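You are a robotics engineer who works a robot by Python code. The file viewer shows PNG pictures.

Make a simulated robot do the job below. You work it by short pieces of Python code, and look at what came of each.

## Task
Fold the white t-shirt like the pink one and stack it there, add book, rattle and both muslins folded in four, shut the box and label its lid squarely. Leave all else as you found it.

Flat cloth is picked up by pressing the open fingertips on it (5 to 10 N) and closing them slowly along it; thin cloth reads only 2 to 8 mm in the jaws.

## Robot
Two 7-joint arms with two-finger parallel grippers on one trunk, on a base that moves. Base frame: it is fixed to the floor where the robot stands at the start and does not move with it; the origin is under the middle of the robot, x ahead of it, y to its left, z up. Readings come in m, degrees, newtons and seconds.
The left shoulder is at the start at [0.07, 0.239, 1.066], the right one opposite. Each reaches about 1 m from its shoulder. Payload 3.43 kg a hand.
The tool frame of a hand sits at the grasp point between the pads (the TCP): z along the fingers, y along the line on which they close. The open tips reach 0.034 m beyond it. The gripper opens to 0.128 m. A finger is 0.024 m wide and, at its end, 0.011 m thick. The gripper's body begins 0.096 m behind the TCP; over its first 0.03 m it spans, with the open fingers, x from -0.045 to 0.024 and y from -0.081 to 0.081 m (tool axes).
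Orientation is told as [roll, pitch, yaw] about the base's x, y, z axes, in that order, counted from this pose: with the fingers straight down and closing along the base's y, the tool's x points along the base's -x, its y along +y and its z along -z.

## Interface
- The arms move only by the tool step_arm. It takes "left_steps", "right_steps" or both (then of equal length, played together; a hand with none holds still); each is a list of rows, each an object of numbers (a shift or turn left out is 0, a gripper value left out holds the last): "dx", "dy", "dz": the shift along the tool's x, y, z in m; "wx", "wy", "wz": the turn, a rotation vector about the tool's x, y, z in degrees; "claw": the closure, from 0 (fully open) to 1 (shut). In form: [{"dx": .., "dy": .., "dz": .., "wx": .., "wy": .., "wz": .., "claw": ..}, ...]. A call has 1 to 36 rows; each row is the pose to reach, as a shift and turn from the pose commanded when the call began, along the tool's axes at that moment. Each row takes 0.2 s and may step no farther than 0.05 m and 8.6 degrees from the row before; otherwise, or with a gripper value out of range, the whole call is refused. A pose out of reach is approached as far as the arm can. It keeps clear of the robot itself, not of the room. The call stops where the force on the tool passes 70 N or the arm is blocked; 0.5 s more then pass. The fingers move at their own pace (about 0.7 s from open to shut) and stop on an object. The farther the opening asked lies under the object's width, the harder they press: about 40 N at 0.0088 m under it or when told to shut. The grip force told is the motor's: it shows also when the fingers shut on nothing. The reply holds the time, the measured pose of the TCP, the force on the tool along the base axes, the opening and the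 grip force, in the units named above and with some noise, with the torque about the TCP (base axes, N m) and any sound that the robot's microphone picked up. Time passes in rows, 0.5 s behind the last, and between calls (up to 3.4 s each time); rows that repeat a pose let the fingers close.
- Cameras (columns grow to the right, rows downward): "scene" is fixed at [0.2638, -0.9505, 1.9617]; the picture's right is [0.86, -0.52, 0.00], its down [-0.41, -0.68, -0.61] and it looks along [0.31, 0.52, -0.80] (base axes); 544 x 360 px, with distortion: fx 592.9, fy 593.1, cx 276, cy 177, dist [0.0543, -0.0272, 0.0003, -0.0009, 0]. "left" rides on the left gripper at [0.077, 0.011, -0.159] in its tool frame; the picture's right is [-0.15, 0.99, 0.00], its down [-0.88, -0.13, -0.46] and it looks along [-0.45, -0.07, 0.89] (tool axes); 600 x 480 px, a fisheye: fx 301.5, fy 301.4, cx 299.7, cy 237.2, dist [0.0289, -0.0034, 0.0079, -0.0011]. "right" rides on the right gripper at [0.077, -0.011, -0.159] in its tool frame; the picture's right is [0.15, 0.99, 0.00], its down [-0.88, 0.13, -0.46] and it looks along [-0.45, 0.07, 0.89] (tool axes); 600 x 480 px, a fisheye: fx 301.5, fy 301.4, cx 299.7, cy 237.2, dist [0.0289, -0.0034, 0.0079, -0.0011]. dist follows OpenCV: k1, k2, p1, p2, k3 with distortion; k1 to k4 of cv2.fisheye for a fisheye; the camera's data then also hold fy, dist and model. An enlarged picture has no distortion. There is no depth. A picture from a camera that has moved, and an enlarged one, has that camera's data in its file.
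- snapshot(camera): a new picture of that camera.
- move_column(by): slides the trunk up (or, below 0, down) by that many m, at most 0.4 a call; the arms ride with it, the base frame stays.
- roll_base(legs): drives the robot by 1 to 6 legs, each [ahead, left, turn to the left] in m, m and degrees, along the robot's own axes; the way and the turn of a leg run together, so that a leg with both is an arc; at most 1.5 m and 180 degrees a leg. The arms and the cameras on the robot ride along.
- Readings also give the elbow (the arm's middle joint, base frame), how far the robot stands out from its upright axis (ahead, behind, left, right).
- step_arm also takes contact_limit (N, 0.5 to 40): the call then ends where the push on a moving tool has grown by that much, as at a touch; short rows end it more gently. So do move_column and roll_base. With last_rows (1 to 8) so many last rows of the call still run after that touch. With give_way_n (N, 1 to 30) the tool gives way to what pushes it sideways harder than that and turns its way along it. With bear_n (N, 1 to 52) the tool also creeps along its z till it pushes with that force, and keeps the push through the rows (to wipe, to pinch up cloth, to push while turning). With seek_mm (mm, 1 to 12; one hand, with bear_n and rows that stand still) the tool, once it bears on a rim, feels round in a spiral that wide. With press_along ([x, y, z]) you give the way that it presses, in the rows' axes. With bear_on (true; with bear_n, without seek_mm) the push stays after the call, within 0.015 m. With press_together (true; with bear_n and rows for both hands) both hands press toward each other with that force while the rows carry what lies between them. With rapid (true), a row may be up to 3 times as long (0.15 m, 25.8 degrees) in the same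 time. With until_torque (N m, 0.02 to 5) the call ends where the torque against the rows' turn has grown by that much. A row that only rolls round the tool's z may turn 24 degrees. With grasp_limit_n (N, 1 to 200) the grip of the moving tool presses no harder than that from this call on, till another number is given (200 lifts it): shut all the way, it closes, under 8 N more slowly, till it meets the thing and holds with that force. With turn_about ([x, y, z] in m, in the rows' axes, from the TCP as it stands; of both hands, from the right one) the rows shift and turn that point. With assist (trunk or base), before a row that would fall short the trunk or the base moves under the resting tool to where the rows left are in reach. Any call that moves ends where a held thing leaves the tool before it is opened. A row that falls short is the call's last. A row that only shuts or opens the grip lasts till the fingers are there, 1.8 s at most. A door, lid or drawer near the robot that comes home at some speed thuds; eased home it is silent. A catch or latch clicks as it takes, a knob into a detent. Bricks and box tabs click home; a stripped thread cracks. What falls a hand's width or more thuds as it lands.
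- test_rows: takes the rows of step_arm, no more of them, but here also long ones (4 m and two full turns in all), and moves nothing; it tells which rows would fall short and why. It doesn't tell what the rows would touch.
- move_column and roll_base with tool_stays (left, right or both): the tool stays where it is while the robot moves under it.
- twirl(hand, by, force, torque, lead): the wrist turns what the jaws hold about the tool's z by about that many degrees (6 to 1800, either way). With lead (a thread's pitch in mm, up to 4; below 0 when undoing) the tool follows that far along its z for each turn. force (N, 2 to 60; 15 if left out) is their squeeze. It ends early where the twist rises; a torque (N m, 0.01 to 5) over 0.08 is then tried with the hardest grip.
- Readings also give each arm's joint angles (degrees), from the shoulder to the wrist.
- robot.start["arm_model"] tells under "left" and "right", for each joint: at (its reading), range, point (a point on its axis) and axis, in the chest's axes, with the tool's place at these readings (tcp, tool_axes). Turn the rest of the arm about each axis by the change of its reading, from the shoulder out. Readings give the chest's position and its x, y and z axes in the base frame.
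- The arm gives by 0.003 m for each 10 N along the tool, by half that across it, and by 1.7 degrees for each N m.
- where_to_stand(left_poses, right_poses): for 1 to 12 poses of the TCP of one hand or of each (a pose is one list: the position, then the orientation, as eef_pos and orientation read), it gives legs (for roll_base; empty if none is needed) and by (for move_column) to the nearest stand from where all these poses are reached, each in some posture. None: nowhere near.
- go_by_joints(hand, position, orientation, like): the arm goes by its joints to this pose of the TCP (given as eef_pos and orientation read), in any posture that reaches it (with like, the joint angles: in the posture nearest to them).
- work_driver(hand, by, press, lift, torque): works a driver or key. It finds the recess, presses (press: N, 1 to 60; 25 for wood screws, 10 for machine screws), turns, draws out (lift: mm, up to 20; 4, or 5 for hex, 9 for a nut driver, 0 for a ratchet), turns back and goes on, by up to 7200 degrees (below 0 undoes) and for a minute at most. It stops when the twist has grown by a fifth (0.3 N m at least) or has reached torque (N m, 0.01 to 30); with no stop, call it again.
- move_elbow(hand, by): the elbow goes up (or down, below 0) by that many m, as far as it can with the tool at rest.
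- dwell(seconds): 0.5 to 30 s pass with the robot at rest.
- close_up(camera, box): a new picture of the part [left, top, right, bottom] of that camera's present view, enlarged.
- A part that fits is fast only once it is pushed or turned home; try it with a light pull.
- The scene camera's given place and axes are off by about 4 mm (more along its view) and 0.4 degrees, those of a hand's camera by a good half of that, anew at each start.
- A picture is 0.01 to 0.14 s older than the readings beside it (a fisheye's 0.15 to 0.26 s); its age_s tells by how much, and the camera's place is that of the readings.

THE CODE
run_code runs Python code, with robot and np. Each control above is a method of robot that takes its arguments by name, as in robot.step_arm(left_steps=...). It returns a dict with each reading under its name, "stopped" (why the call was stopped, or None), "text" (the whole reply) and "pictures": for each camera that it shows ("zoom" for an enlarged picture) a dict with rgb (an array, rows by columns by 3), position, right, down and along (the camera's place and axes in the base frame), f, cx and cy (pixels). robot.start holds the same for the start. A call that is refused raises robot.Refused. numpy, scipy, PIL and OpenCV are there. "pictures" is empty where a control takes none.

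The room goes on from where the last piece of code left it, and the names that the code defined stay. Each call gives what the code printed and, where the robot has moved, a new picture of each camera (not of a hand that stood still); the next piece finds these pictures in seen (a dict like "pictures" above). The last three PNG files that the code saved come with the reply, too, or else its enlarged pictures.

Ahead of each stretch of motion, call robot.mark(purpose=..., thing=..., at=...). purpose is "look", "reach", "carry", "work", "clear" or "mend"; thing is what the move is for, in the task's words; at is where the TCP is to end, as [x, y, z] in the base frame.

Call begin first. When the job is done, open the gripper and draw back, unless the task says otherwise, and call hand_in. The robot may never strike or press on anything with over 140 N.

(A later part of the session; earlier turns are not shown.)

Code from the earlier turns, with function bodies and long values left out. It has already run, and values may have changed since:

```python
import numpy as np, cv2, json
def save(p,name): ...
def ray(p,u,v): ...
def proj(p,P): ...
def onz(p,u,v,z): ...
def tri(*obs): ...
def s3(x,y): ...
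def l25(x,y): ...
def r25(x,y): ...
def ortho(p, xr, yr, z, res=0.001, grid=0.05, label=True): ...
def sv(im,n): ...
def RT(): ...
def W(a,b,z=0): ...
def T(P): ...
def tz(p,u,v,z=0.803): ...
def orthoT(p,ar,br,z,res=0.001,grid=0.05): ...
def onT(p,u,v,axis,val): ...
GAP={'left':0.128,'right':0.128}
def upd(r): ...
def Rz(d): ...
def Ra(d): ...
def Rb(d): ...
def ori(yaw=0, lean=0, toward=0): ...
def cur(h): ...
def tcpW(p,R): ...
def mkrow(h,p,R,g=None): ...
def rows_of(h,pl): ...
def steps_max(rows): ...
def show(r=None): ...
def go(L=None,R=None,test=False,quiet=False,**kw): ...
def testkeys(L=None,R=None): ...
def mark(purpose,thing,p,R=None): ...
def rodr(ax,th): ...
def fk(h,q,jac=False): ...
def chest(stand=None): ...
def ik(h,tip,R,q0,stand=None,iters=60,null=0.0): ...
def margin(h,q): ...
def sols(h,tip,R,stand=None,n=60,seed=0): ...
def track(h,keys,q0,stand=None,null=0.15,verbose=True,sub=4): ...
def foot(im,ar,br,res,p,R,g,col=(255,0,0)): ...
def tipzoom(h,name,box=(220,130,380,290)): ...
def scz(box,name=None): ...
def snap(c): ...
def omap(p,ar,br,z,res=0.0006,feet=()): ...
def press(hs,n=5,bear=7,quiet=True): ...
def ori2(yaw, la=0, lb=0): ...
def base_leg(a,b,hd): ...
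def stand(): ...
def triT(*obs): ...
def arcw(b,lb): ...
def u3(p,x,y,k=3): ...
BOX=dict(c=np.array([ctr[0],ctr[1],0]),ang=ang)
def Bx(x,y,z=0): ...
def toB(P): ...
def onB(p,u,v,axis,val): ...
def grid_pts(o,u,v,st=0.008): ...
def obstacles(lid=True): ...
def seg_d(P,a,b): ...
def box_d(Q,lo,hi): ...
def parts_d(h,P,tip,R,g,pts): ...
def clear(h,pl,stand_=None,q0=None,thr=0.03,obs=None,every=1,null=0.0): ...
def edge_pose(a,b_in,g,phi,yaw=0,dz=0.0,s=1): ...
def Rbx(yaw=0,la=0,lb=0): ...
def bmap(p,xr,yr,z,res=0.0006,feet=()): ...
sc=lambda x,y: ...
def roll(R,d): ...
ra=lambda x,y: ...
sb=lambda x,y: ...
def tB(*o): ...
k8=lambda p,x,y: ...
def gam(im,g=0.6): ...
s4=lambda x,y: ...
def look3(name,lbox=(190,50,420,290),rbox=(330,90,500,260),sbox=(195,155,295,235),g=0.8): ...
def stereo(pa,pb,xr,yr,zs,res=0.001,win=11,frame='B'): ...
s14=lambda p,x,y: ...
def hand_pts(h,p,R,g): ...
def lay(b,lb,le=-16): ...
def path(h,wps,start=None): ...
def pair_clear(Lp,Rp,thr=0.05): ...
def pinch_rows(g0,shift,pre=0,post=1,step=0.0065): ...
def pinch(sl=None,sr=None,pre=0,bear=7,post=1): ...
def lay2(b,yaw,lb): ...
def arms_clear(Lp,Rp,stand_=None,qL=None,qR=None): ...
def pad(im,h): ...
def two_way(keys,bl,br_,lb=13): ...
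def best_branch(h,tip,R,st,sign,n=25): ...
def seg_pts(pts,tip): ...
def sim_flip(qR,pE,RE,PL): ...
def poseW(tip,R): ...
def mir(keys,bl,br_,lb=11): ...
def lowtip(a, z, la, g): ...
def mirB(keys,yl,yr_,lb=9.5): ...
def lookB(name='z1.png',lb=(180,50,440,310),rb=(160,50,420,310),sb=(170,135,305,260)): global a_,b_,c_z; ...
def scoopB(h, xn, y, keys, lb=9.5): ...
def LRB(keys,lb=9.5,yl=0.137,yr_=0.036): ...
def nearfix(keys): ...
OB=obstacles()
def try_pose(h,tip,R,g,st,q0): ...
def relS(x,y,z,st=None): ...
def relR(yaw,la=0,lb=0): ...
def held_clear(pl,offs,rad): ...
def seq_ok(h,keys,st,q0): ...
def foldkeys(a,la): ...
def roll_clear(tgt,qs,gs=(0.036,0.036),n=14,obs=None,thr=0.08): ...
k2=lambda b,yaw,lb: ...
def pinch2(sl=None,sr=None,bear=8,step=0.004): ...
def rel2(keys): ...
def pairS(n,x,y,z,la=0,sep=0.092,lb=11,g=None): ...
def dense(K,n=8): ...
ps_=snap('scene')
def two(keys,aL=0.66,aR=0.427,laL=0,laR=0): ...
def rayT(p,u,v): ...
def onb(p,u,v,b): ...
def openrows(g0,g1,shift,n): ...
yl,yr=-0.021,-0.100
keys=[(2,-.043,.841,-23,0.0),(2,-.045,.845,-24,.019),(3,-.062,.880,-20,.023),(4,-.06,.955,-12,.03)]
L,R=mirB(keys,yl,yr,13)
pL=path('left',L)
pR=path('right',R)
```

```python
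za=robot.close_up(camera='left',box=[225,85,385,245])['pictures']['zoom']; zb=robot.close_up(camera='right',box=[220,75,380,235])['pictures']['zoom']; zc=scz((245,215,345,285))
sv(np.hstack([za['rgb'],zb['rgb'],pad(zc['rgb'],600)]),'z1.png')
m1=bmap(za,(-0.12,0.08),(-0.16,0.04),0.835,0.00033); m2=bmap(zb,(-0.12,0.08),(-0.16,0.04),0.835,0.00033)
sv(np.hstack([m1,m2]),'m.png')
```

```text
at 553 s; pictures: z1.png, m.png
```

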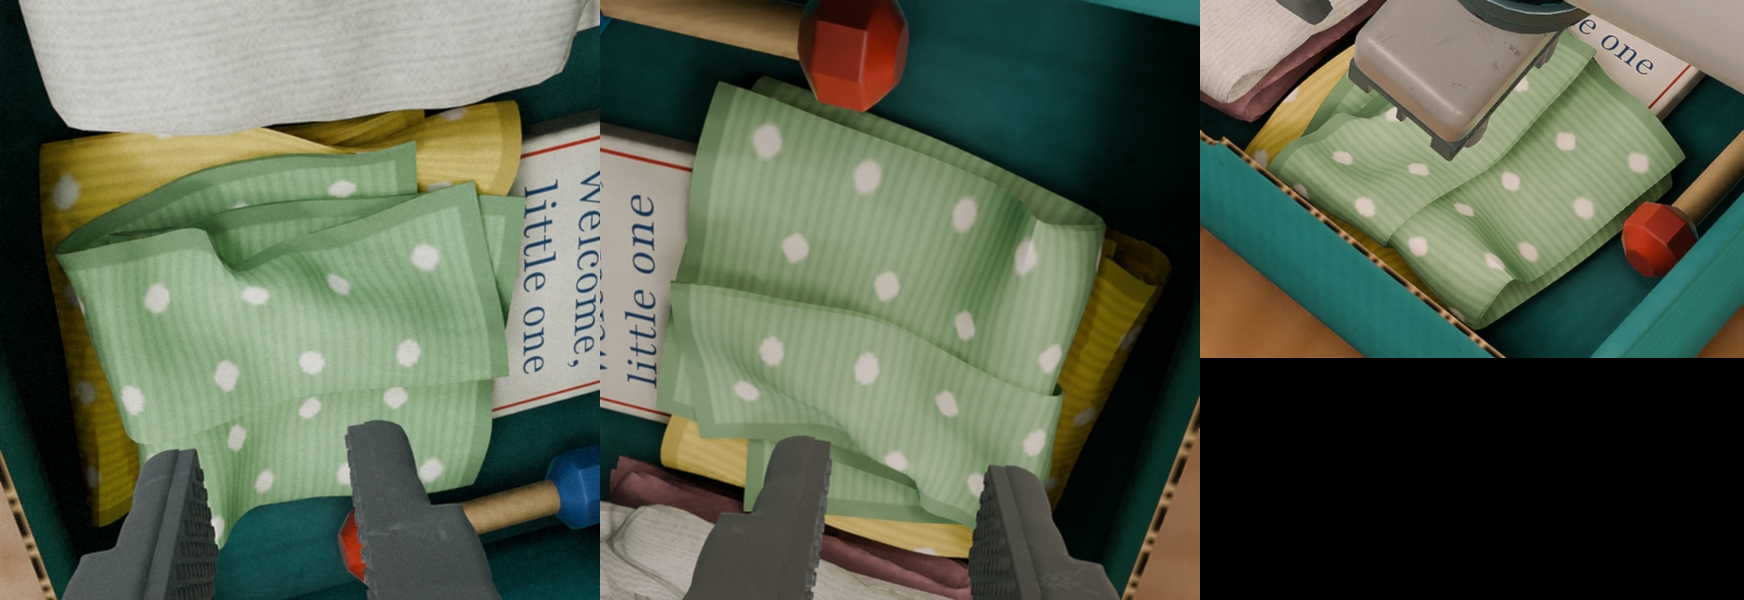

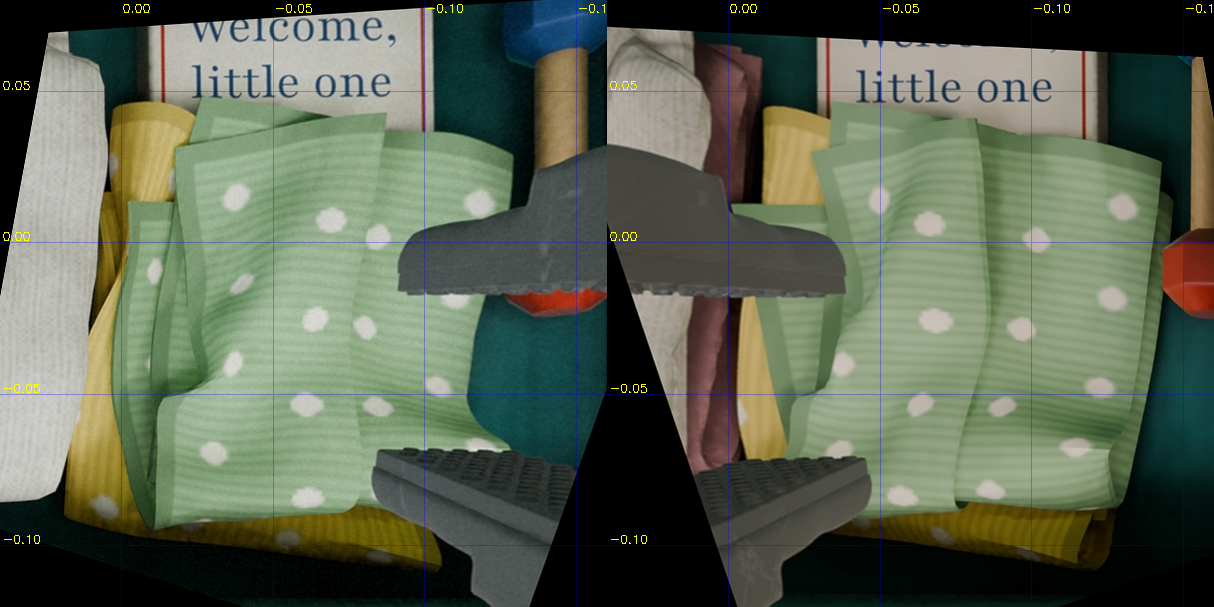

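```python
s1=scz((215,15,305,155)); s2=scz((350,85,450,235))
print(s1['rgb'].shape,s2['rgb'].shape)
sv(np.hstack([pad(s1['rgb'],600),pad(s2['rgb'],600)]),'z1.png')
big=cv2.resize(ps_['rgb'],None,fx=4,fy=4,interpolation=cv2.INTER_CUBIC)[60:1000,860:1800]
sv(big,'z2.png')
```

```text
(358, 544, 3) (358, 544, 3)
at 553 s; pictures: z1.png, z2.png
```

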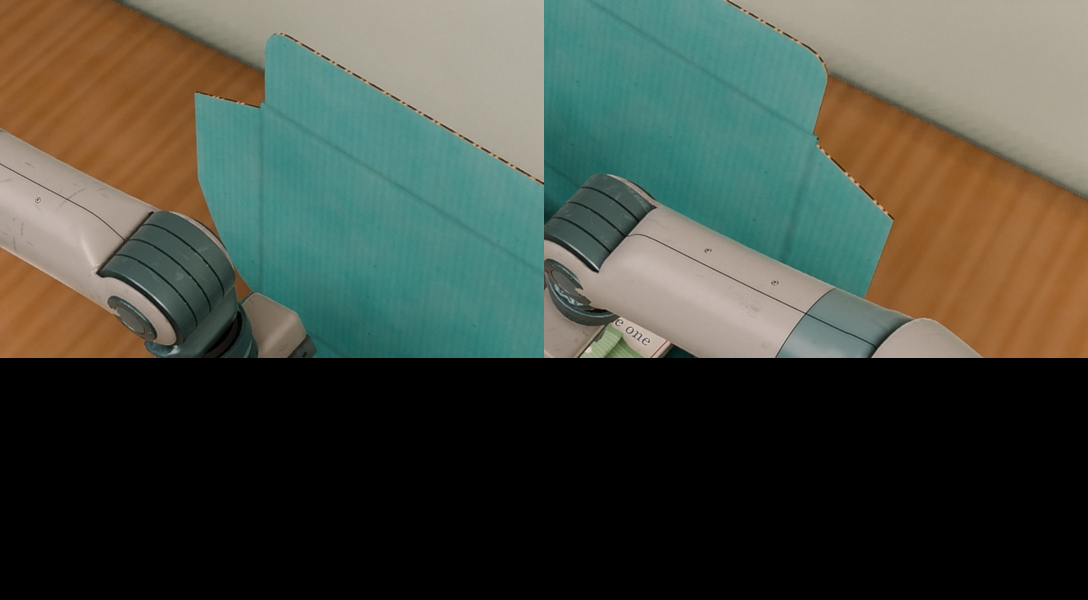

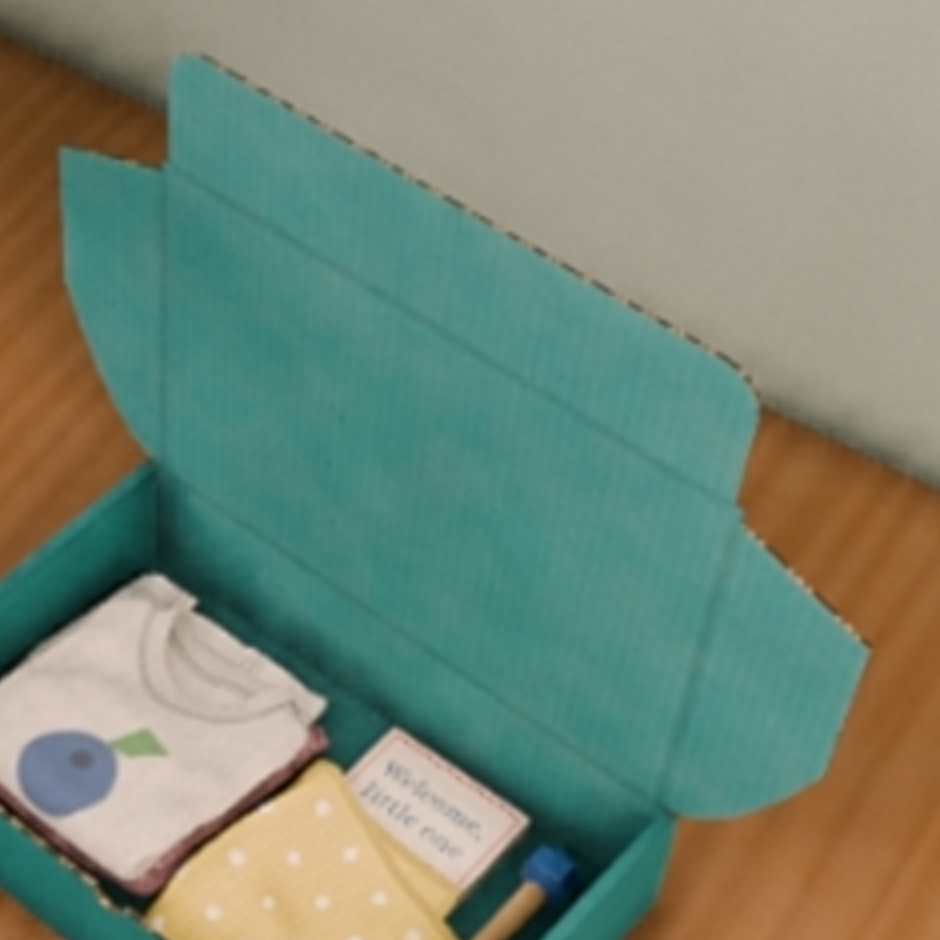

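```python
def fmap(p,O,M,xr,yr,res=0.0008,z=0):
    # frame with origin O and axes M (columns) given in the box frame; map of its plane z
    q=dict(p); MB=Rz(BOX['ang'])
    q['position']=W(*((toB(T(p['position']))-O)@M))
    for k in('right','down','along'): q[k]=W(*((T(p[k])@MB)@M))
    return omap(q,xr,yr,z,res)
def lidM(phi):
    c,s=np.cos(np.radians(phi)),np.sin(np.radians(phi))
    u=np.array([-c,0,s]); y=np.array([0,1,0.]); n=np.cross(u,y)   # n: inner normal
    return np.column_stack([u,y,n])
HG=np.array([0.117,0,0.889])
print(lidM(92))
ims=[fmap(p,HG,lidM(92),(-0.02,0.34),(-0.29,0.29),0.0007) for p in (ps_,seen['left'],seen['right'])]
sv(np.vstack(ims),'m.png')
```

```text
[[ 0.0348995   0.         -0.99939083]
 [ 0.          1.          0.        ]
 [ 0.99939083  0.          0.0348995 ]]
at 553 s; pictures: m.png
```

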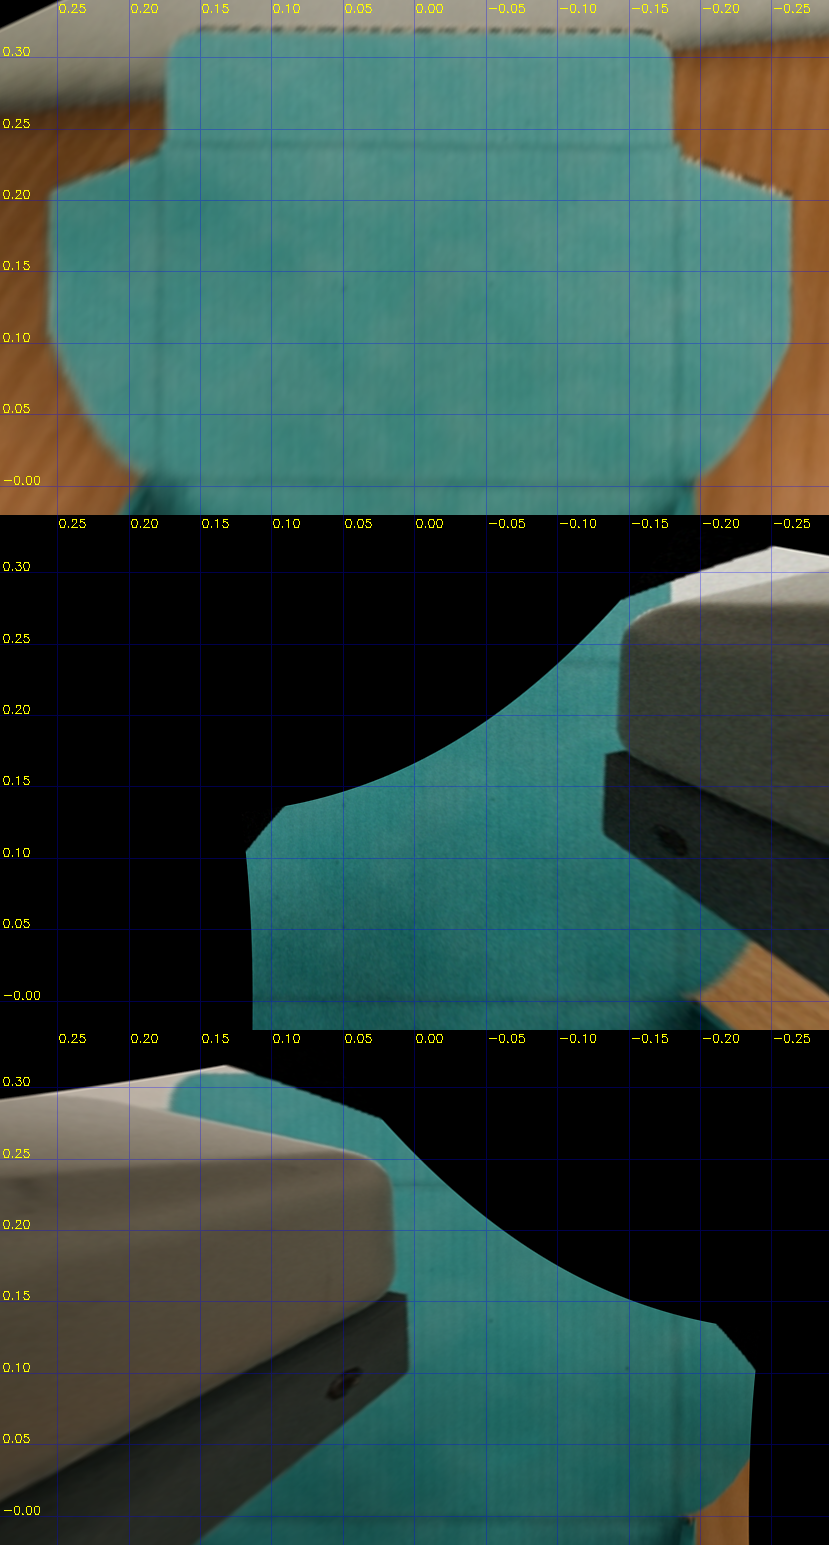

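```python
HG=np.array([0.1185,-0.003,0.889]); HW=0.182; LL=0.235; FL=0.078
MB=lambda: Rz(BOX['ang'])
def fromB(P): return np.asarray(P)@MB().T+BOX['c']
def wingpose(s,phi,th,u=0.135,r=0.056,beta=60,back=0.0,off=0.0):
    M=lidM(phi); U,Y,N=M.T; t=np.radians(th); b=np.radians(beta)
    er=s*Y*np.cos(t)+N*np.sin(t); en=-s*Y*np.sin(t)+N*np.cos(t)
    z=-(np.cos(b)*er+np.sin(b)*U); x=np.sin(b)*er-np.cos(b)*U; y=np.cross(z,x)
    p=HG+u*U+s*HW*Y+r*er-back*z+off*en
    return fromB(p),MB()@np.column_stack([x,y,z])
def lidpts(phi,thL,thR,thF,st=0.008):
    M=lidM(phi); U,Y,N=M.T; O={}
    O['lid']=np.array([HG+u*U+y*Y for u in np.arange(0,LL+1e-6,st) for y in np.arange(-HW,HW+1e-6,st)])
    t=np.radians(thF); ef=U*np.cos(t)+N*np.sin(t)
    O['flap']=np.array([HG+LL*U+d*ef+y*Y for d in np.linspace(0,FL,11) for y in np.linspace(-.177,.177,45)])
    for s,th,nm in((1,thL,'wingL'),(-1,thR,'wingR')):
        t=np.radians(th); er=s*Y*np.cos(t)+N*np.sin(t)
        O[nm]=np.array([HG+u*U+s*HW*Y+r*er for r in np.linspace(0,.078,11) for u in np.linspace(np.interp(r,[0,.02,.04,.06,.078],[0,.012,.03,.065,.1]),.232-r*.36,25)])
    return {k:fromB(v) for k,v in O.items()}
def obsall(phi,thL,thR,thF):
    O={k:v for k,v in OB.items() if k!='lid'}; O.update(lidpts(phi,thL,thR,thF))
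    O['table']=grid_pts((.258,-1.047,.8),(.4,0,0),(0,1.1,0),0.015); return O
print(BOX, OB.keys())
def appr(s):
    h='left' if s>0 else 'right'
    pg,Rg=wingpose(s,92,0)
    p1=Bx(-0.01,s*0.13-0.03,1.03); R1=Rbx(-90*s,-9,s*19)
    p2,_=wingpose(s,92,0,back=0.095,off=0.065); R2=Rbx(-90*s,-3,s*27)
    p3,_=wingpose(s,92,0,back=0.09,off=0.004)
    p4,_=wingpose(s,92,0,back=0.07)
    return [(5,p1,R1,0.035),(5,p2,R2,0.04),(3,p3,Rg,0.04),(1,p4,Rg,0.04)]
O0=obsall(92,0,0,0); Q={}
for s,h in((1,'left'),(-1,'right')):
    pl=path(h,appr(s)); print(steps_max(rows_of(h,pl))); q=clear(h,pl,thr=0.04,obs=O0)
    pl2=[(*wingpose(s,92,0,back=b),0.04) for b in np.linspace(.07,0,6)]; q=clear(h,pl2,q0=q,thr=0.03,obs=O0); Q[h]=q
    for phi,th in[(92,15),(90,30),(88,45),(86,60),(83,80),(80,95),(70,95),(60,95),(50,95),(44,95),(38,95)]:
        O=obsall(phi,th,th,0); O.pop('wingL' if s>0 else 'wingR')
        print(phi,th,end=' '); q=clear(h,[(*wingpose(s,phi,th),0.003)],q0=q,thr=0.035,obs=O)
```

```text
{'c': array([ 0.47935 , -0.546375,  0.      ]), 'ang': np.float64(-5.368033670085447)} dict_keys(['walls', 'lid', 'disp', 'wall', 'lwall'])
(np.float64(0.0537), np.float64(2.0))
left ikerr 0.0 margin(deg,joint,row) (22, 6, 13) qend [ 81.  39. -69.  57. 105. -92. -71.] elb [ 0.33 -0.06  1.27] | {'wingL-fing': (0.02, 14)}
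left ikerr 0.0 margin(deg,joint,row) (23, 6, 1) qend [ 76.  37. -70.  60. 104. -85. -69.] elb [ 0.33 -0.07  1.24] | {'wingL-fing': (0.02, 6)}
92 15 left ikerr 0.0 margin(deg,joint,row) (39, 6, 1) qend [ 74.  44. -71.  76. 100. -76. -47.] elb [ 0.3  -0.03  1.24] | {}
90 30 left ikerr 0.0 margin(deg,joint,row) (48, 6, 1) qend [ 73.  50. -72.  91.  90. -67. -23.] elb [0.27 0.01 1.24] | {}
88 45 left ikerr 0.0 margin(deg,joint,row) (40, 4, 1) qend [ 72.  53. -75. 104.  76. -62.   4.] elb [0.26 0.02 1.24] | {}
86 60 left ikerr 0.0 margin(deg,joint,row) (31, 4, 1) qend [ 71.  53. -76. 113.  61. -65.  32.] elb [0.26 0.02 1.23] | {}
83 80 left ikerr 0.0 margin(deg,joint,row) (23, 4, 1) qend [ 68.  48. -76. 121.  44. -79.  62.] elb [ 0.28 -0.01  1.21] | {}
80 95 left ikerr 0.0 margin(deg,joint,row) (21, 4, 1) qend [ 66.  42. -76. 123.  34. -91.  80.] elb [ 0.29 -0.04  1.18] | {}
70 95 left ikerr 0.0 margin(deg,joint,row) (14, 4, 1) qend [ 60.  43. -80. 130.  17. -91.  86.] elb [ 0.27 -0.03  1.15] | {}
60 95 left ikerr 0.0 margin(deg,joint,row) (12, 4, 1) qend [ 54.  44. -85. 132.  -3. -90.  91.] elb [ 0.25 -0.03  1.12] | {}
50 95 left ikerr 0.0 margin(deg,joint,row) (14, 4, 1) qend [ 47.  44. -90. 130. -23. -89.  96.] elb [ 0.22 -0.02  1.09] | {}
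44 95 left ikerr 0.0 margin(deg,joint,row) (18, 4, 1) qend [ 43.  43. -93. 126. -34. -88. 100.] elb [ 0.21 -0.03  1.07] | {}
38 95 left ikerr 0.0 margin(deg,joint,row) (23, 4, 1) qend [ 40.  42. -95. 121. -45. -87. 104.] elb [ 0.2  -0.03  1.05] | {'walls-fing': (0.027, 1)}
(np.float64(0.0426), np.float64(2.0))
right ikerr 0.0 margin(deg,joint,row) (27, 4, 1) qend [  95.   38. -100.   59.  126.  -78.  -74.] elb [ 0.24 -1.02  1.34] | {'wingR-fing': (0.02, 14)}
right ikerr 0.0 margin(deg,joint,row) (37, 6, 1) qend [  90.   36. -101.   61.  125.  -71.  -73.] elb [ 0.25 -1.01  1.31] | {'wingR-fing': (0.02, 6)}
92 15 right ikerr 0.0 margin(deg,joint,row) (42, 3, 1) qend [  93.   42. -105.   76.  120.  -59.  -51.] elb [ 0.22 -1.05  1.33] | {}
90 30 right ikerr 0.0001 margin(deg,joint,row) (35, 3, 1) qend [  98.   47. -112.   92.  107.  -45.  -23.] elb [ 0.19 -1.07  1.35] | {}
88 45 right ikerr 0.0 margin(deg,joint,row) (26, 3, 1) qend [ 104.   47. -121.  104.   86.  -37.   13.] elb [ 0.19 -1.07  1.38] | {}
86 60 right ikerr 0.0 margin(deg,joint,row) (26, 3, 1) qend [ 104.   46. -121.  113.   62.  -43.   51.] elb [ 0.19 -1.07  1.38] | {}
83 80 right ikerr 0.0 margin(deg,joint,row) (24, 4, 1) qend [  98.   42. -116.  120.   46.  -62.   84.] elb [ 0.22 -1.04  1.35] | {}
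80 95 right ikerr 0.0 margin(deg,joint,row) (22, 4, 1) qend [  95.   36. -113.  122.   41.  -76.  104.] elb [ 0.25 -1.01  1.33] | {}
70 95 right ikerr 0.0 margin(deg,joint,row) (16, 4, 1) qend [  89.   36. -116.  128.   23.  -84.  114.] elb [ 0.25 -1.01  1.3 ] | {}
60 95 right ikerr 0.0 margin(deg,joint,row) (13, 4, 1) qend [  83.   34. -121.  131.    5.  -93.  120.] elb [ 0.25 -1.    1.25] | {}
50 95 right ikerr 0.0 margin(deg,joint,row) (14, 6, 1) qend [  76.   32. -126.  129.  -12. -101.  124.] elb [ 0.25 -0.99  1.2 ] | {}
44 95 right ikerr 0.0 margin(deg,joint,row) (10, 6, 1) qend [  72.   30. -129.  125.  -21. -105.  126.] elb [ 0.25 -0.98  1.18] | {}
38 95 right ikerr 0.0 margin(deg,joint,row) (7, 6, 1) qend [  68.   28. -132.  120.  -29. -108.  128.] elb [ 0.24 -0.96  1.15] | {'walls-fing': (0.026, 1)}
at 553 s; pictures: none, as the robot has not moved
```

```python
def appr(s):
    pg,Rg=wingpose(s,92,0)
    p1=Bx(-0.02,s*0.115-0.04,1.03); R1=Rbx(-90*s,-9,s*19)
    p2,_=wingpose(s,92,0,back=0.095,off=0.065); R2=Rbx(-90*s,-3,s*27)
    p3,_=wingpose(s,92,0,back=0.09,off=0.004)
    p4,_=wingpose(s,92,0,back=0.07)
    return [(5,p1,R1,0.035),(6,p2,R2,0.04),(3,p3,Rg,0.04),(1,p4,Rg,0.04)]
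L=appr(1);R=appr(-1)
pL=path('left',L);pR=path('right',R)
print(steps_max(rows_of('left',pL)),steps_max(rows_of('right',pR)))
clear('left',pL,thr=0.04,obs=O0);clear('right',pR,thr=0.04,obs=O0);arms_clear(pL,pR)
mark('reach','box lid',*wingpose(1,92,0))
r=go(L,R)
```

```text
(np.float64(0.0514), np.float64(1.94)) (np.float64(0.0377), np.float64(1.94))
left ikerr 0.0 margin(deg,joint,row) (22, 6, 14) qend [ 81.  39. -69.  57. 105. -92. -70.] elb [ 0.33 -0.06  1.27] | {'wingL-fing': (0.02, 15)}
right ikerr 0.0 margin(deg,joint,row) (27, 4, 1) qend [  95.   38. -100.   59.  126.  -78.  -74.] elb [ 0.24 -1.02  1.34] | {'wingR-fing': (0.02, 15)}
arm-arm (0.04, 'Lhand', 'block', 1)
Traceback (most recent call last):
  File "code235", line 13, in <module>
    r=go(L,R)
  File "code9", line 66, in go
    r=upd(robot.step_arm(**a,**kw))
          ~~~~~~~~~~~~~~^^^^^^^^^^
Refused: row 8 steps farther than a row can; nothing moved
at 553 s; pictures: scene
```

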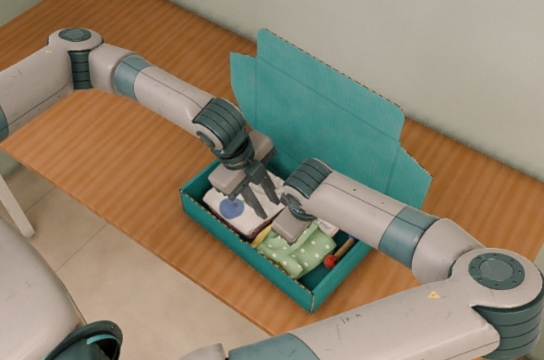

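```python
L=appr(1);R=appr(-1)
L[0]=(5,Bx(-0.015,0.10,1.035),L[0][2],0.035)
pL=path('left',L);pR=path('right',R)
print(steps_max(rows_of('left',pL)),steps_max(rows_of('right',pR)))
assert steps_max(rows_of('left',pL))[0]<0.0495
clear('left',pL,thr=0.04,obs=O0)
mark('reach','box lid',*wingpose(1,92,0))
r=go(L,R)
```

```text
(np.float64(0.0449), np.float64(1.94)) (np.float64(0.0377), np.float64(1.94))
left ikerr 0.0 margin(deg,joint,row) (22, 6, 14) qend [ 81.  39. -69.  57. 105. -92. -71.] elb [ 0.33 -0.06  1.27] | {'wingL-fing': (0.02, 15)}
left tip [ 0.6294 -0.2888  1.0849] z [-0.08 -0.5  -0.87] y [ 0.99 -0.1  -0.03] F [-0.2  0.3  0.5] gap 0.0407 gf 0.1 J [80.3, 39.2, -66.8, 58.3, 103.7, -92.4, -70.1] elb [ 0.32 -0.06  1.27]
right tip [ 0.5777 -0.8326  1.0856] z [ 0.02  0.5  -0.87] y [-1.    0.09  0.03] F [-0.6 -2.   1.1] gap 0.04 gf 0.1 J [94.2, 38.9, -97.9, 60.7, 124.2, -78.3, -72.4] elb [ 0.23 -1.03  1.34]
t 556.1 stopped None
  > left joints allow a turn about the tool's z of: [100.0, -250.0]
  > right joints allow a turn about the tool's z of: [260.0, -100.0]
at 556 s; pictures: scene, right, left
```

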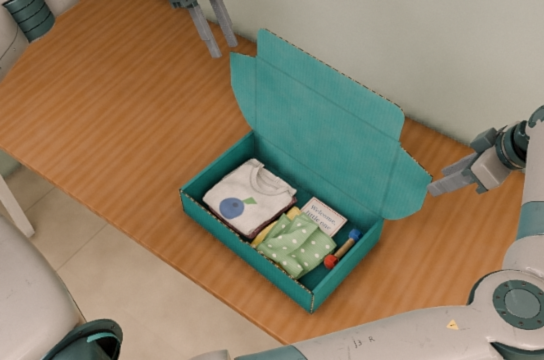

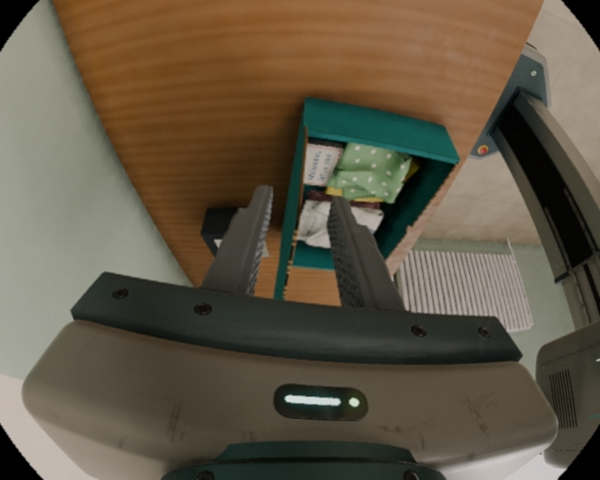

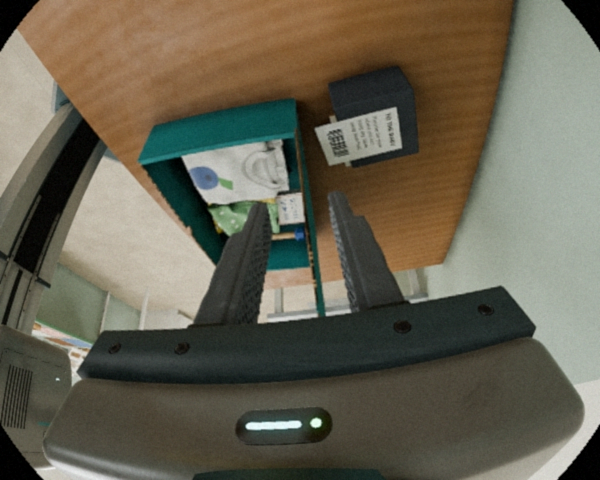

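```python
PL1=seen['left'];PR1=seen['right']
lab1=robot.close_up(camera='left',box=[295,50,435,190])['pictures']['zoom']
wa=robot.close_up(camera='left',box=[200,90,420,330])['pictures']['zoom']; wb=robot.close_up(camera='right',box=[190,80,420,320])['pictures']['zoom']
lab2=robot.close_up(camera='right',box=[190,190,290,290])['pictures']['zoom']
sv(np.hstack([pad(wa['rgb'],600),pad(wb['rgb'],600)]),'z1.png'); sv(np.hstack([lab1['rgb'],lab2['rgb']]),'z2.png')
m1=bmap(PL1,(-0.15,0.32),(-0.25,0.25),0.889,0.0007); m2=bmap(PR1,(-0.15,0.32),(-0.25,0.25),0.889,0.0007)
sv(np.hstack([m1,m2]),'m.png')
```

```text
at 556 s; pictures: z1.png, z2.png, m.png
```

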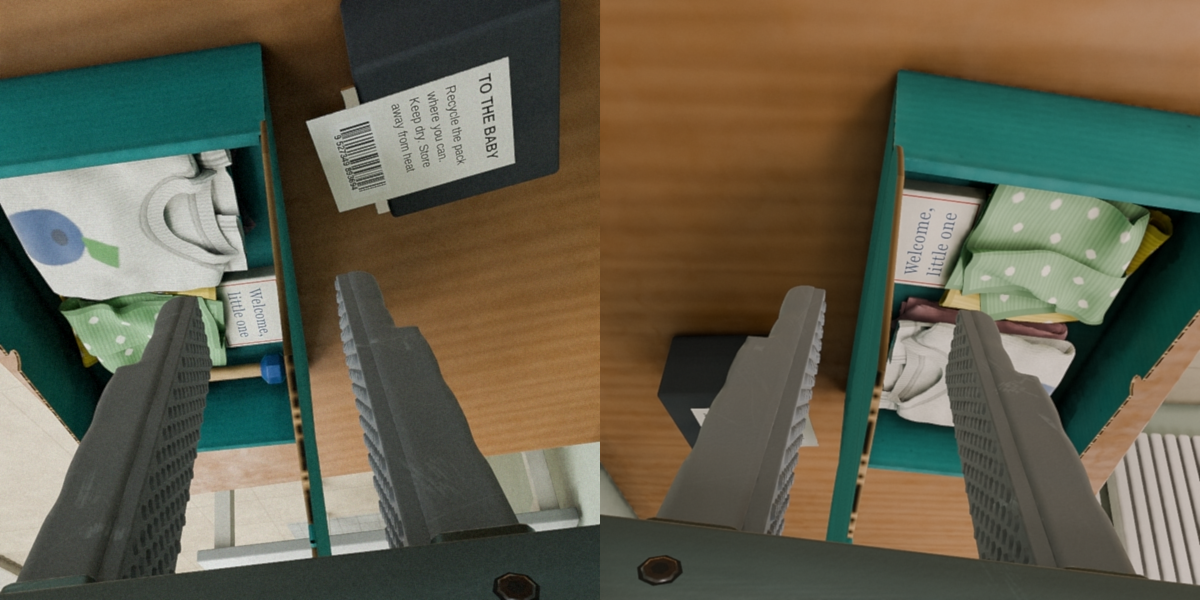

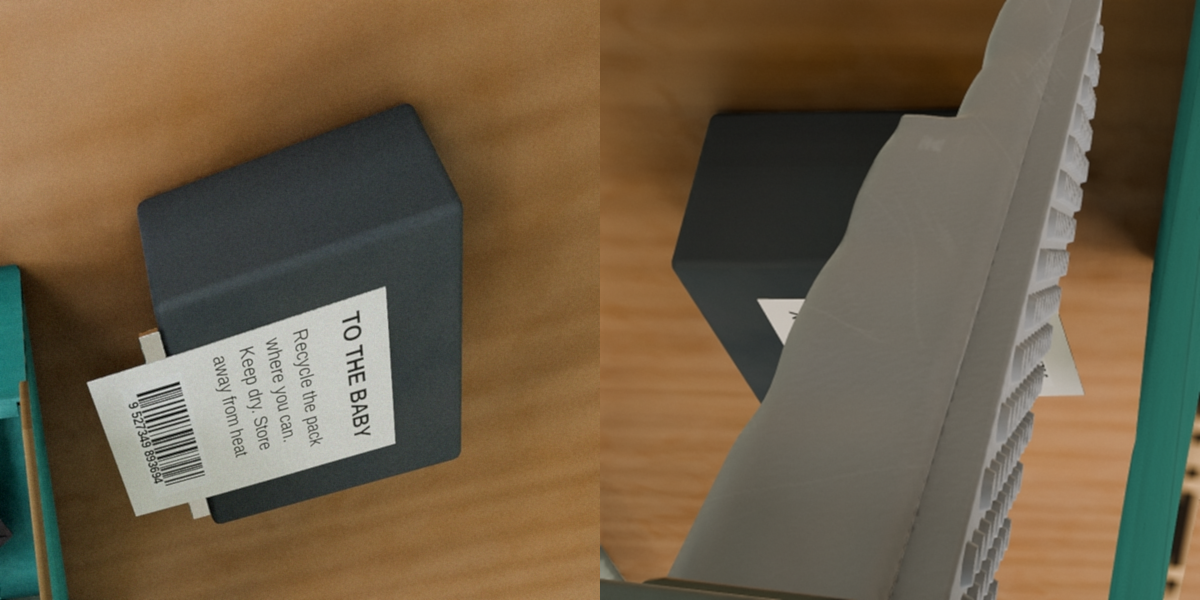

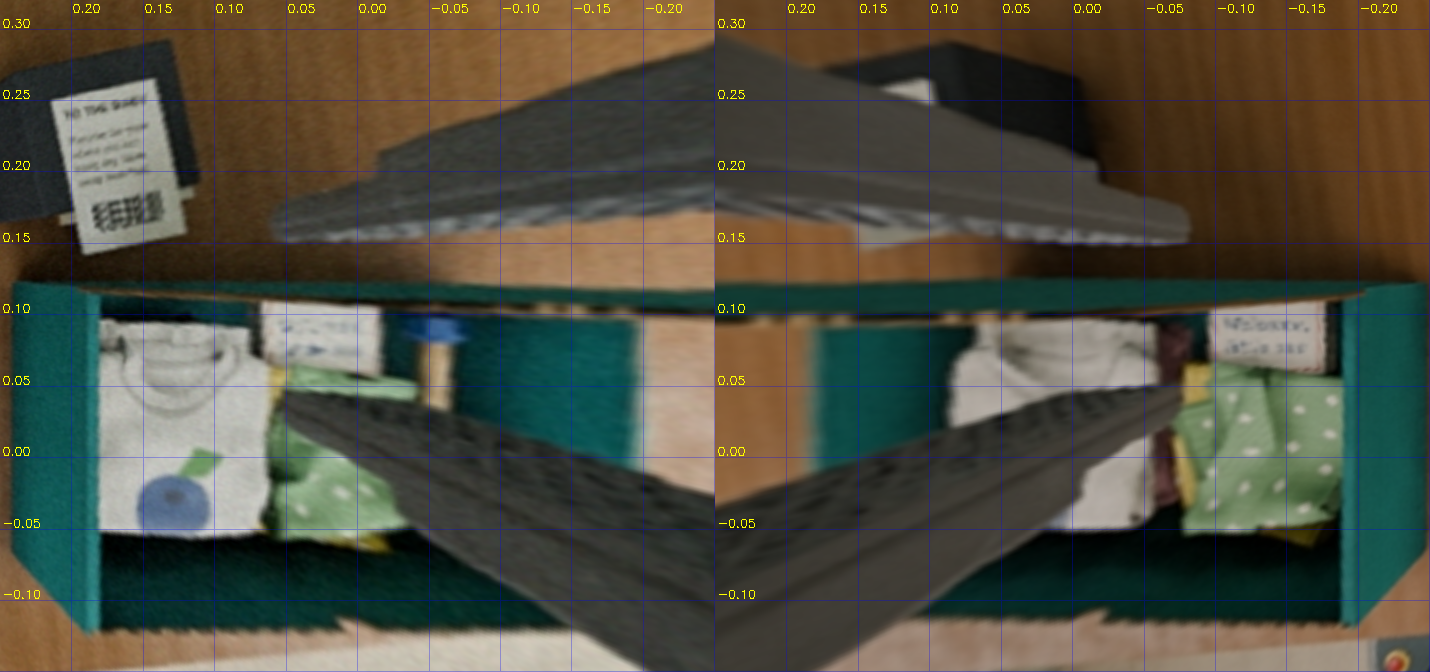

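```python
def lidc(P,phi=92): return ((np.array(P)-HG)@lidM(phi)).round(4)
def edgefind(p,rows,x0,x1):
    out=[]
    for v in rows:
        seg=p['rgb'][v-3:v+4,x0:x1].astype(float).mean(0); out.append(seg)
    return out
sv(np.hstack([cv2.resize(wa['rgb'][100:560,230:350],None,fx=2,fy=2),cv2.resize(wb['rgb'][100:560,220:340],None,fx=2,fy=2)]),'z1.png')
for uv in[(288,360),(298,430),(310,520)]: print('L',lidc(onB(wa,*uv,1,0.257)))
for uv in[(277,380),(266,450),(254,520)]: print('R',lidc(onB(wb,*uv,1,-0.263)))
print('hingeL',lidc(onB(wa,263,123,2,0.892)),'hingeR',lidc(onB(wb,300,148,2,0.892)))
```

```text
L [ 0.2052  0.26   -0.0034]
L [ 0.2306  0.26   -0.0042]
L [ 0.2587  0.26   -0.0048]
R [ 0.2026 -0.26    0.0008]
R [ 0.2285 -0.26   -0.0004]
R [ 0.2512 -0.26   -0.0017]
hingeL [ 0.003   0.1986 -0.0004] hingeR [ 0.0029 -0.202   0.0043]
at 556 s; pictures: z1.png
```

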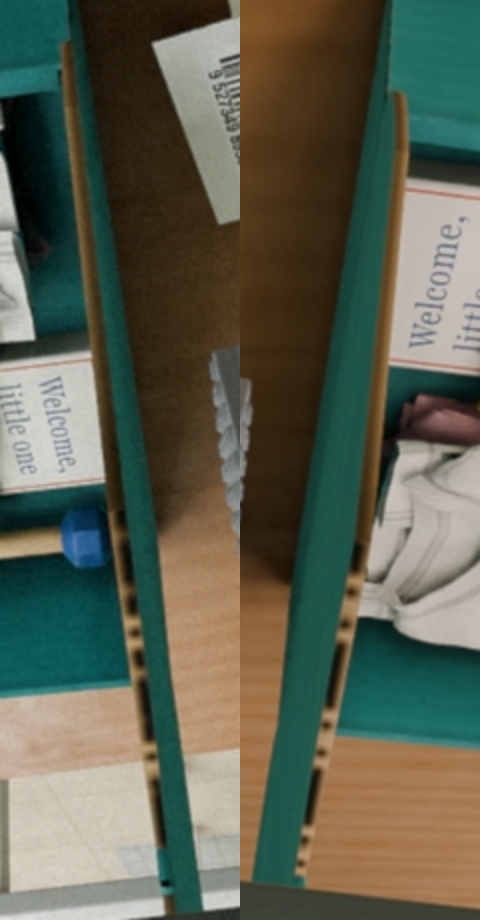

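```python
HG=np.array([0.1185,-0.004,0.889])
L=[(4,*wingpose(1,92,0,off=-0.003),0.016)]; R=[(4,*wingpose(-1,92,0,off=0.0),0.016)]
mark('reach','box lid',*wingpose(1,92,0))
go(L,R)
r=upd(robot.step_arm(left_steps=[{'claw':1.0}],right_steps=[{'claw':1.0}],grasp_limit_n=14)); show(r)
GAP['left']=GAP['right']=0.0
print(r['text'])
```

```text
left tip [ 0.6275 -0.325   1.023 ] z [-0.08 -0.49 -0.87] y [ 1.   -0.09 -0.04] F [-0.1 -0.3  0.5] gap 0.0155 gf 0.0 J [76.2, 37.4, -69.6, 60.3, 103.1, -85.4, -68.7] elb [ 0.33 -0.07  1.24]
right tip [ 0.5802 -0.7991  1.0235] z [ 0.02  0.5  -0.87] y [-0.99  0.1   0.03] F [-0.  -2.1  1.8] gap 0.0159 gf 0.1 J [90.1, 36.9, -100.2, 62.6, 123.9, -71.1, -71.4] elb [ 0.24 -1.01  1.31]
t 557.7 stopped None
  > left joints allow a turn about the tool's z of: [100.0, -240.0]
  > right joints allow a turn about the tool's z of: [260.0, -100.0]
left tip [ 0.6274 -0.3249  1.0229] z [-0.08 -0.5  -0.87] y [ 1.   -0.09 -0.04] F [-0.  -1.6  1.3] gap 0.0026 gf 16.8 J [76.2, 37.2, -69.5, 60.0, 103.1, -85.6, -69.0] elb [ 0.33 -0.07  1.24]
right tip [ 0.5798 -0.7992  1.0242] z [ 0.02  0.5  -0.87] y [-0.99  0.1   0.03] F [-1.1  0.2  2.6] gap 0.0026 gf 18.6 J [90.0, 36.9, -100.0, 62.5, 123.9, -71.3, -71.6] elb [ 0.24 -1.01  1.31]
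t 559.1 stopped None
  > left joints allow a turn about the tool's z of: [100.0, -240.0]
  > right joints allow a turn about the tool's z of: [260.0, -100.0]
time_s: 559.1
left_eef_pos: [0.7003, -0.0374, 1.0523]
left_orientation: [-2.5, -30.0, -71.0]
left_force: [0.6, -1.5, 1.3]
left_mean force: [0.04, -0.63, 0.69]
left_torque: [0.12, -0.02, -0.06]
left_finger_gap: 0.0026
left_gripper_force: 16.8
left_joint angles: [76.2, 37.2, -69.5, 60.0, 103.1, -85.6, -69.0]
left_elbow: [0.329, 0.06, 1.242]
right_eef_pos: [0.852, -0.525, 1.0537]
right_orientation: [2.2, -29.9, 106.4]
right_force: [-1.1, -0.3, 2.6]
right_mean force: [0.26, -1.25, 1.89]
right_torque: [0.0, 0.13, 0.07]
right_finger_gap: 0.0026
right_gripper_force: 18.6
right_joint angles: [90.0, 36.9, -100.0, 62.5, 123.9, -71.3, -71.6]
right_elbow: [0.621, -0.839, 1.311]
left joints allow a turn about the tool's z of: [100.0, -240.0]
right joints allow a turn about the tool's z of: [260.0, -100.0]
trunk travel left (down, up): [-0.797, 0.143]
robot x, y, heading: [0.0712, -0.5195, 17.4]
stands out: [0.82, 0.3, 0.55, 0.55]
chest position: [0.0742, -0.517, 1.3162]
chest axes: [[0.954, 0.2996, -0.0048], [-0.2996, 0.9541, -0.0002], [0.0045, 0.0016, 1.0]]
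at 559 s; pictures: scene, right, left
```

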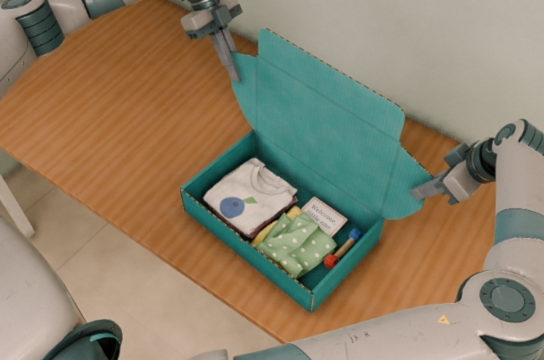

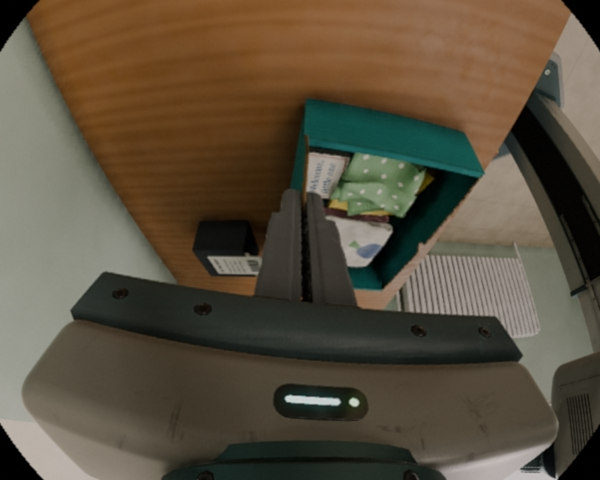

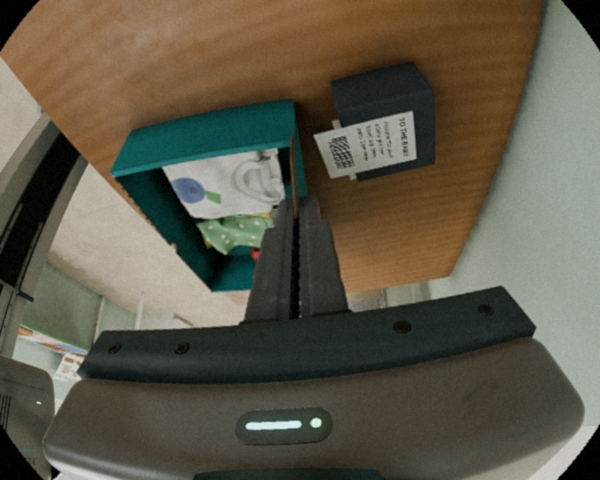

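```python
PL2=seen['left'];PR2=seen['right']
lab3=robot.close_up(camera='left',box=[300,50,450,200])['pictures']['zoom']; lab4=robot.close_up(camera='right',box=[180,200,280,300])['pictures']['zoom']
def ease(n,e=0.35):
    t=np.arange(1,n+1)/n; return (1-e)*t+e*(3*t**2-2*t**3)
def wingkeys(s,seq,dx=0.0):
    out=[]
    for phi,th in seq:
        p,Rr=wingpose(s,phi,th); out.append((1,p+MB()@np.array([dx,0,0]),Rr,None))
    return out
t=ease(15,0.6); seq=[(92-14*k**2,95*k) for k in t]
L=wingkeys(1,seq,0.002);R=wingkeys(-1,seq,0.0)
go(L,R,test=True)
mark('work','box lid',L[-1][1],L[-1][2])
r=go(L,R); print([l for l in r['text'].split('\n') if 'torque' in l or 'sound' in l])
```

```text
{'left_steps': (15, (np.float64(0.0131), np.float64(8.31))), 'right_steps': (15, (np.float64(0.0131), np.float64(8.31)))}
every row is in reach
left tip [ 0.5333 -0.3775  1.0096] z [ 0.67 -0.02 -0.74] y [ 0.01  1.   -0.02] F [-0.2  0.7 -1.2] gap 0.0026 gf 16.0 J [62.1, 41.6, -73.5, 124.6, 29.7, -91.8, 79.7] elb [ 0.28 -0.04  1.17]
right tip [ 0.4984 -0.7303  1.0103] z [ 0.66 -0.1  -0.75] y [0.18 0.98 0.02] F [ 0.9 -1.2 -1.1] gap 0.0026 gf 19.2 J [91.1, 36.9, -110.2, 123.8, 36.6, -78.8, 104.5] elb [ 0.24 -1.02  1.32]
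t 562.7 stopped None
  > left joints allow a turn about the tool's z of: [300.0, -170.0]
  > right joints allow a turn about the tool's z of: [160.0, -300.0]
['left_torque: [-0.07, -0.08, -0.23]', 'right_torque: [0.05, 0.02, 0.15]']
at 563 s; pictures: scene, right, left, 761_zoom.png, 762_zoom.png
```

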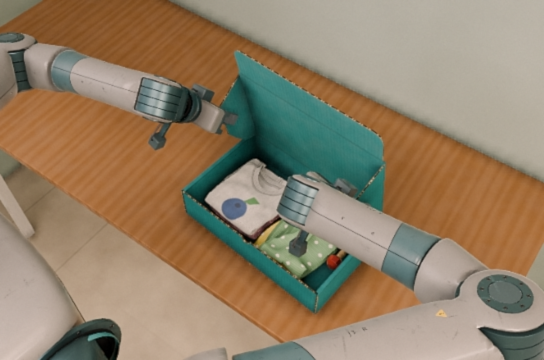

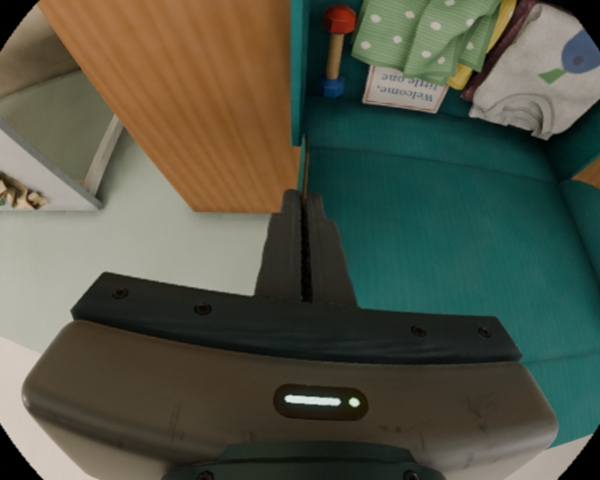

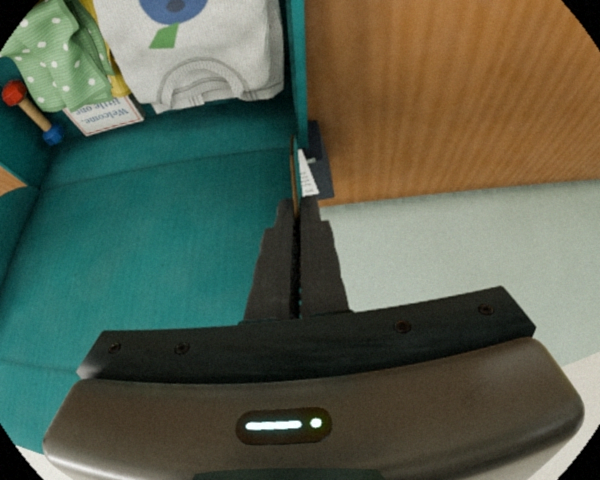

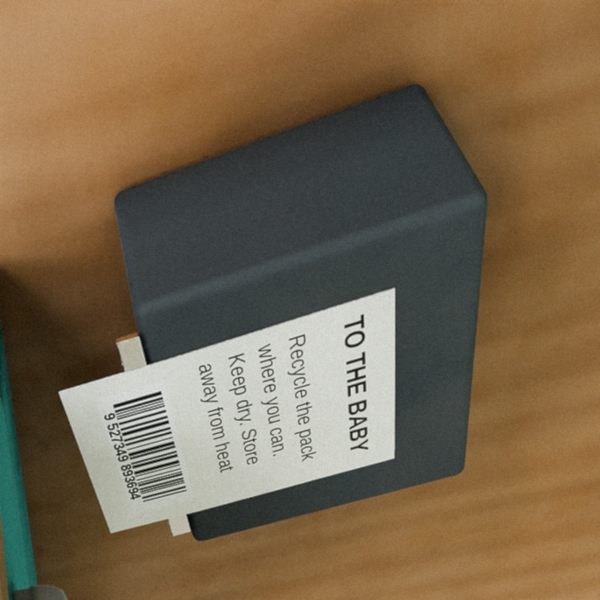

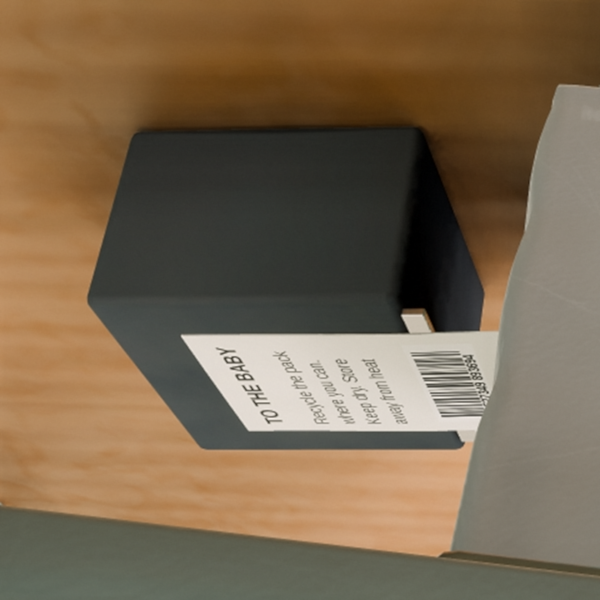

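```python
wa=robot.close_up(camera='left',box=[230,80,370,220])['pictures']['zoom']; wb=robot.close_up(camera='right',box=[230,80,370,220])['pictures']['zoom']
sv(np.hstack([wa['rgb'],wb['rgb']]),'z1.png')
m1=bmap(seen['left'],(-0.15,0.16),(-0.22,0.22),0.889,0.0007); m2=bmap(seen['right'],(-0.15,0.16),(-0.22,0.22),0.889,0.0007)
m3=bmap(seen['scene'],(-0.15,0.16),(-0.22,0.22),0.889,0.0007); m4=bmap(ps_,(-0.15,0.16),(-0.22,0.22),0.889,0.0007)
sv(np.vstack([np.hstack([m1,m2]),np.hstack([m3,m4])]),'m.png')
```

```text
at 563 s; pictures: z1.png, m.png
```

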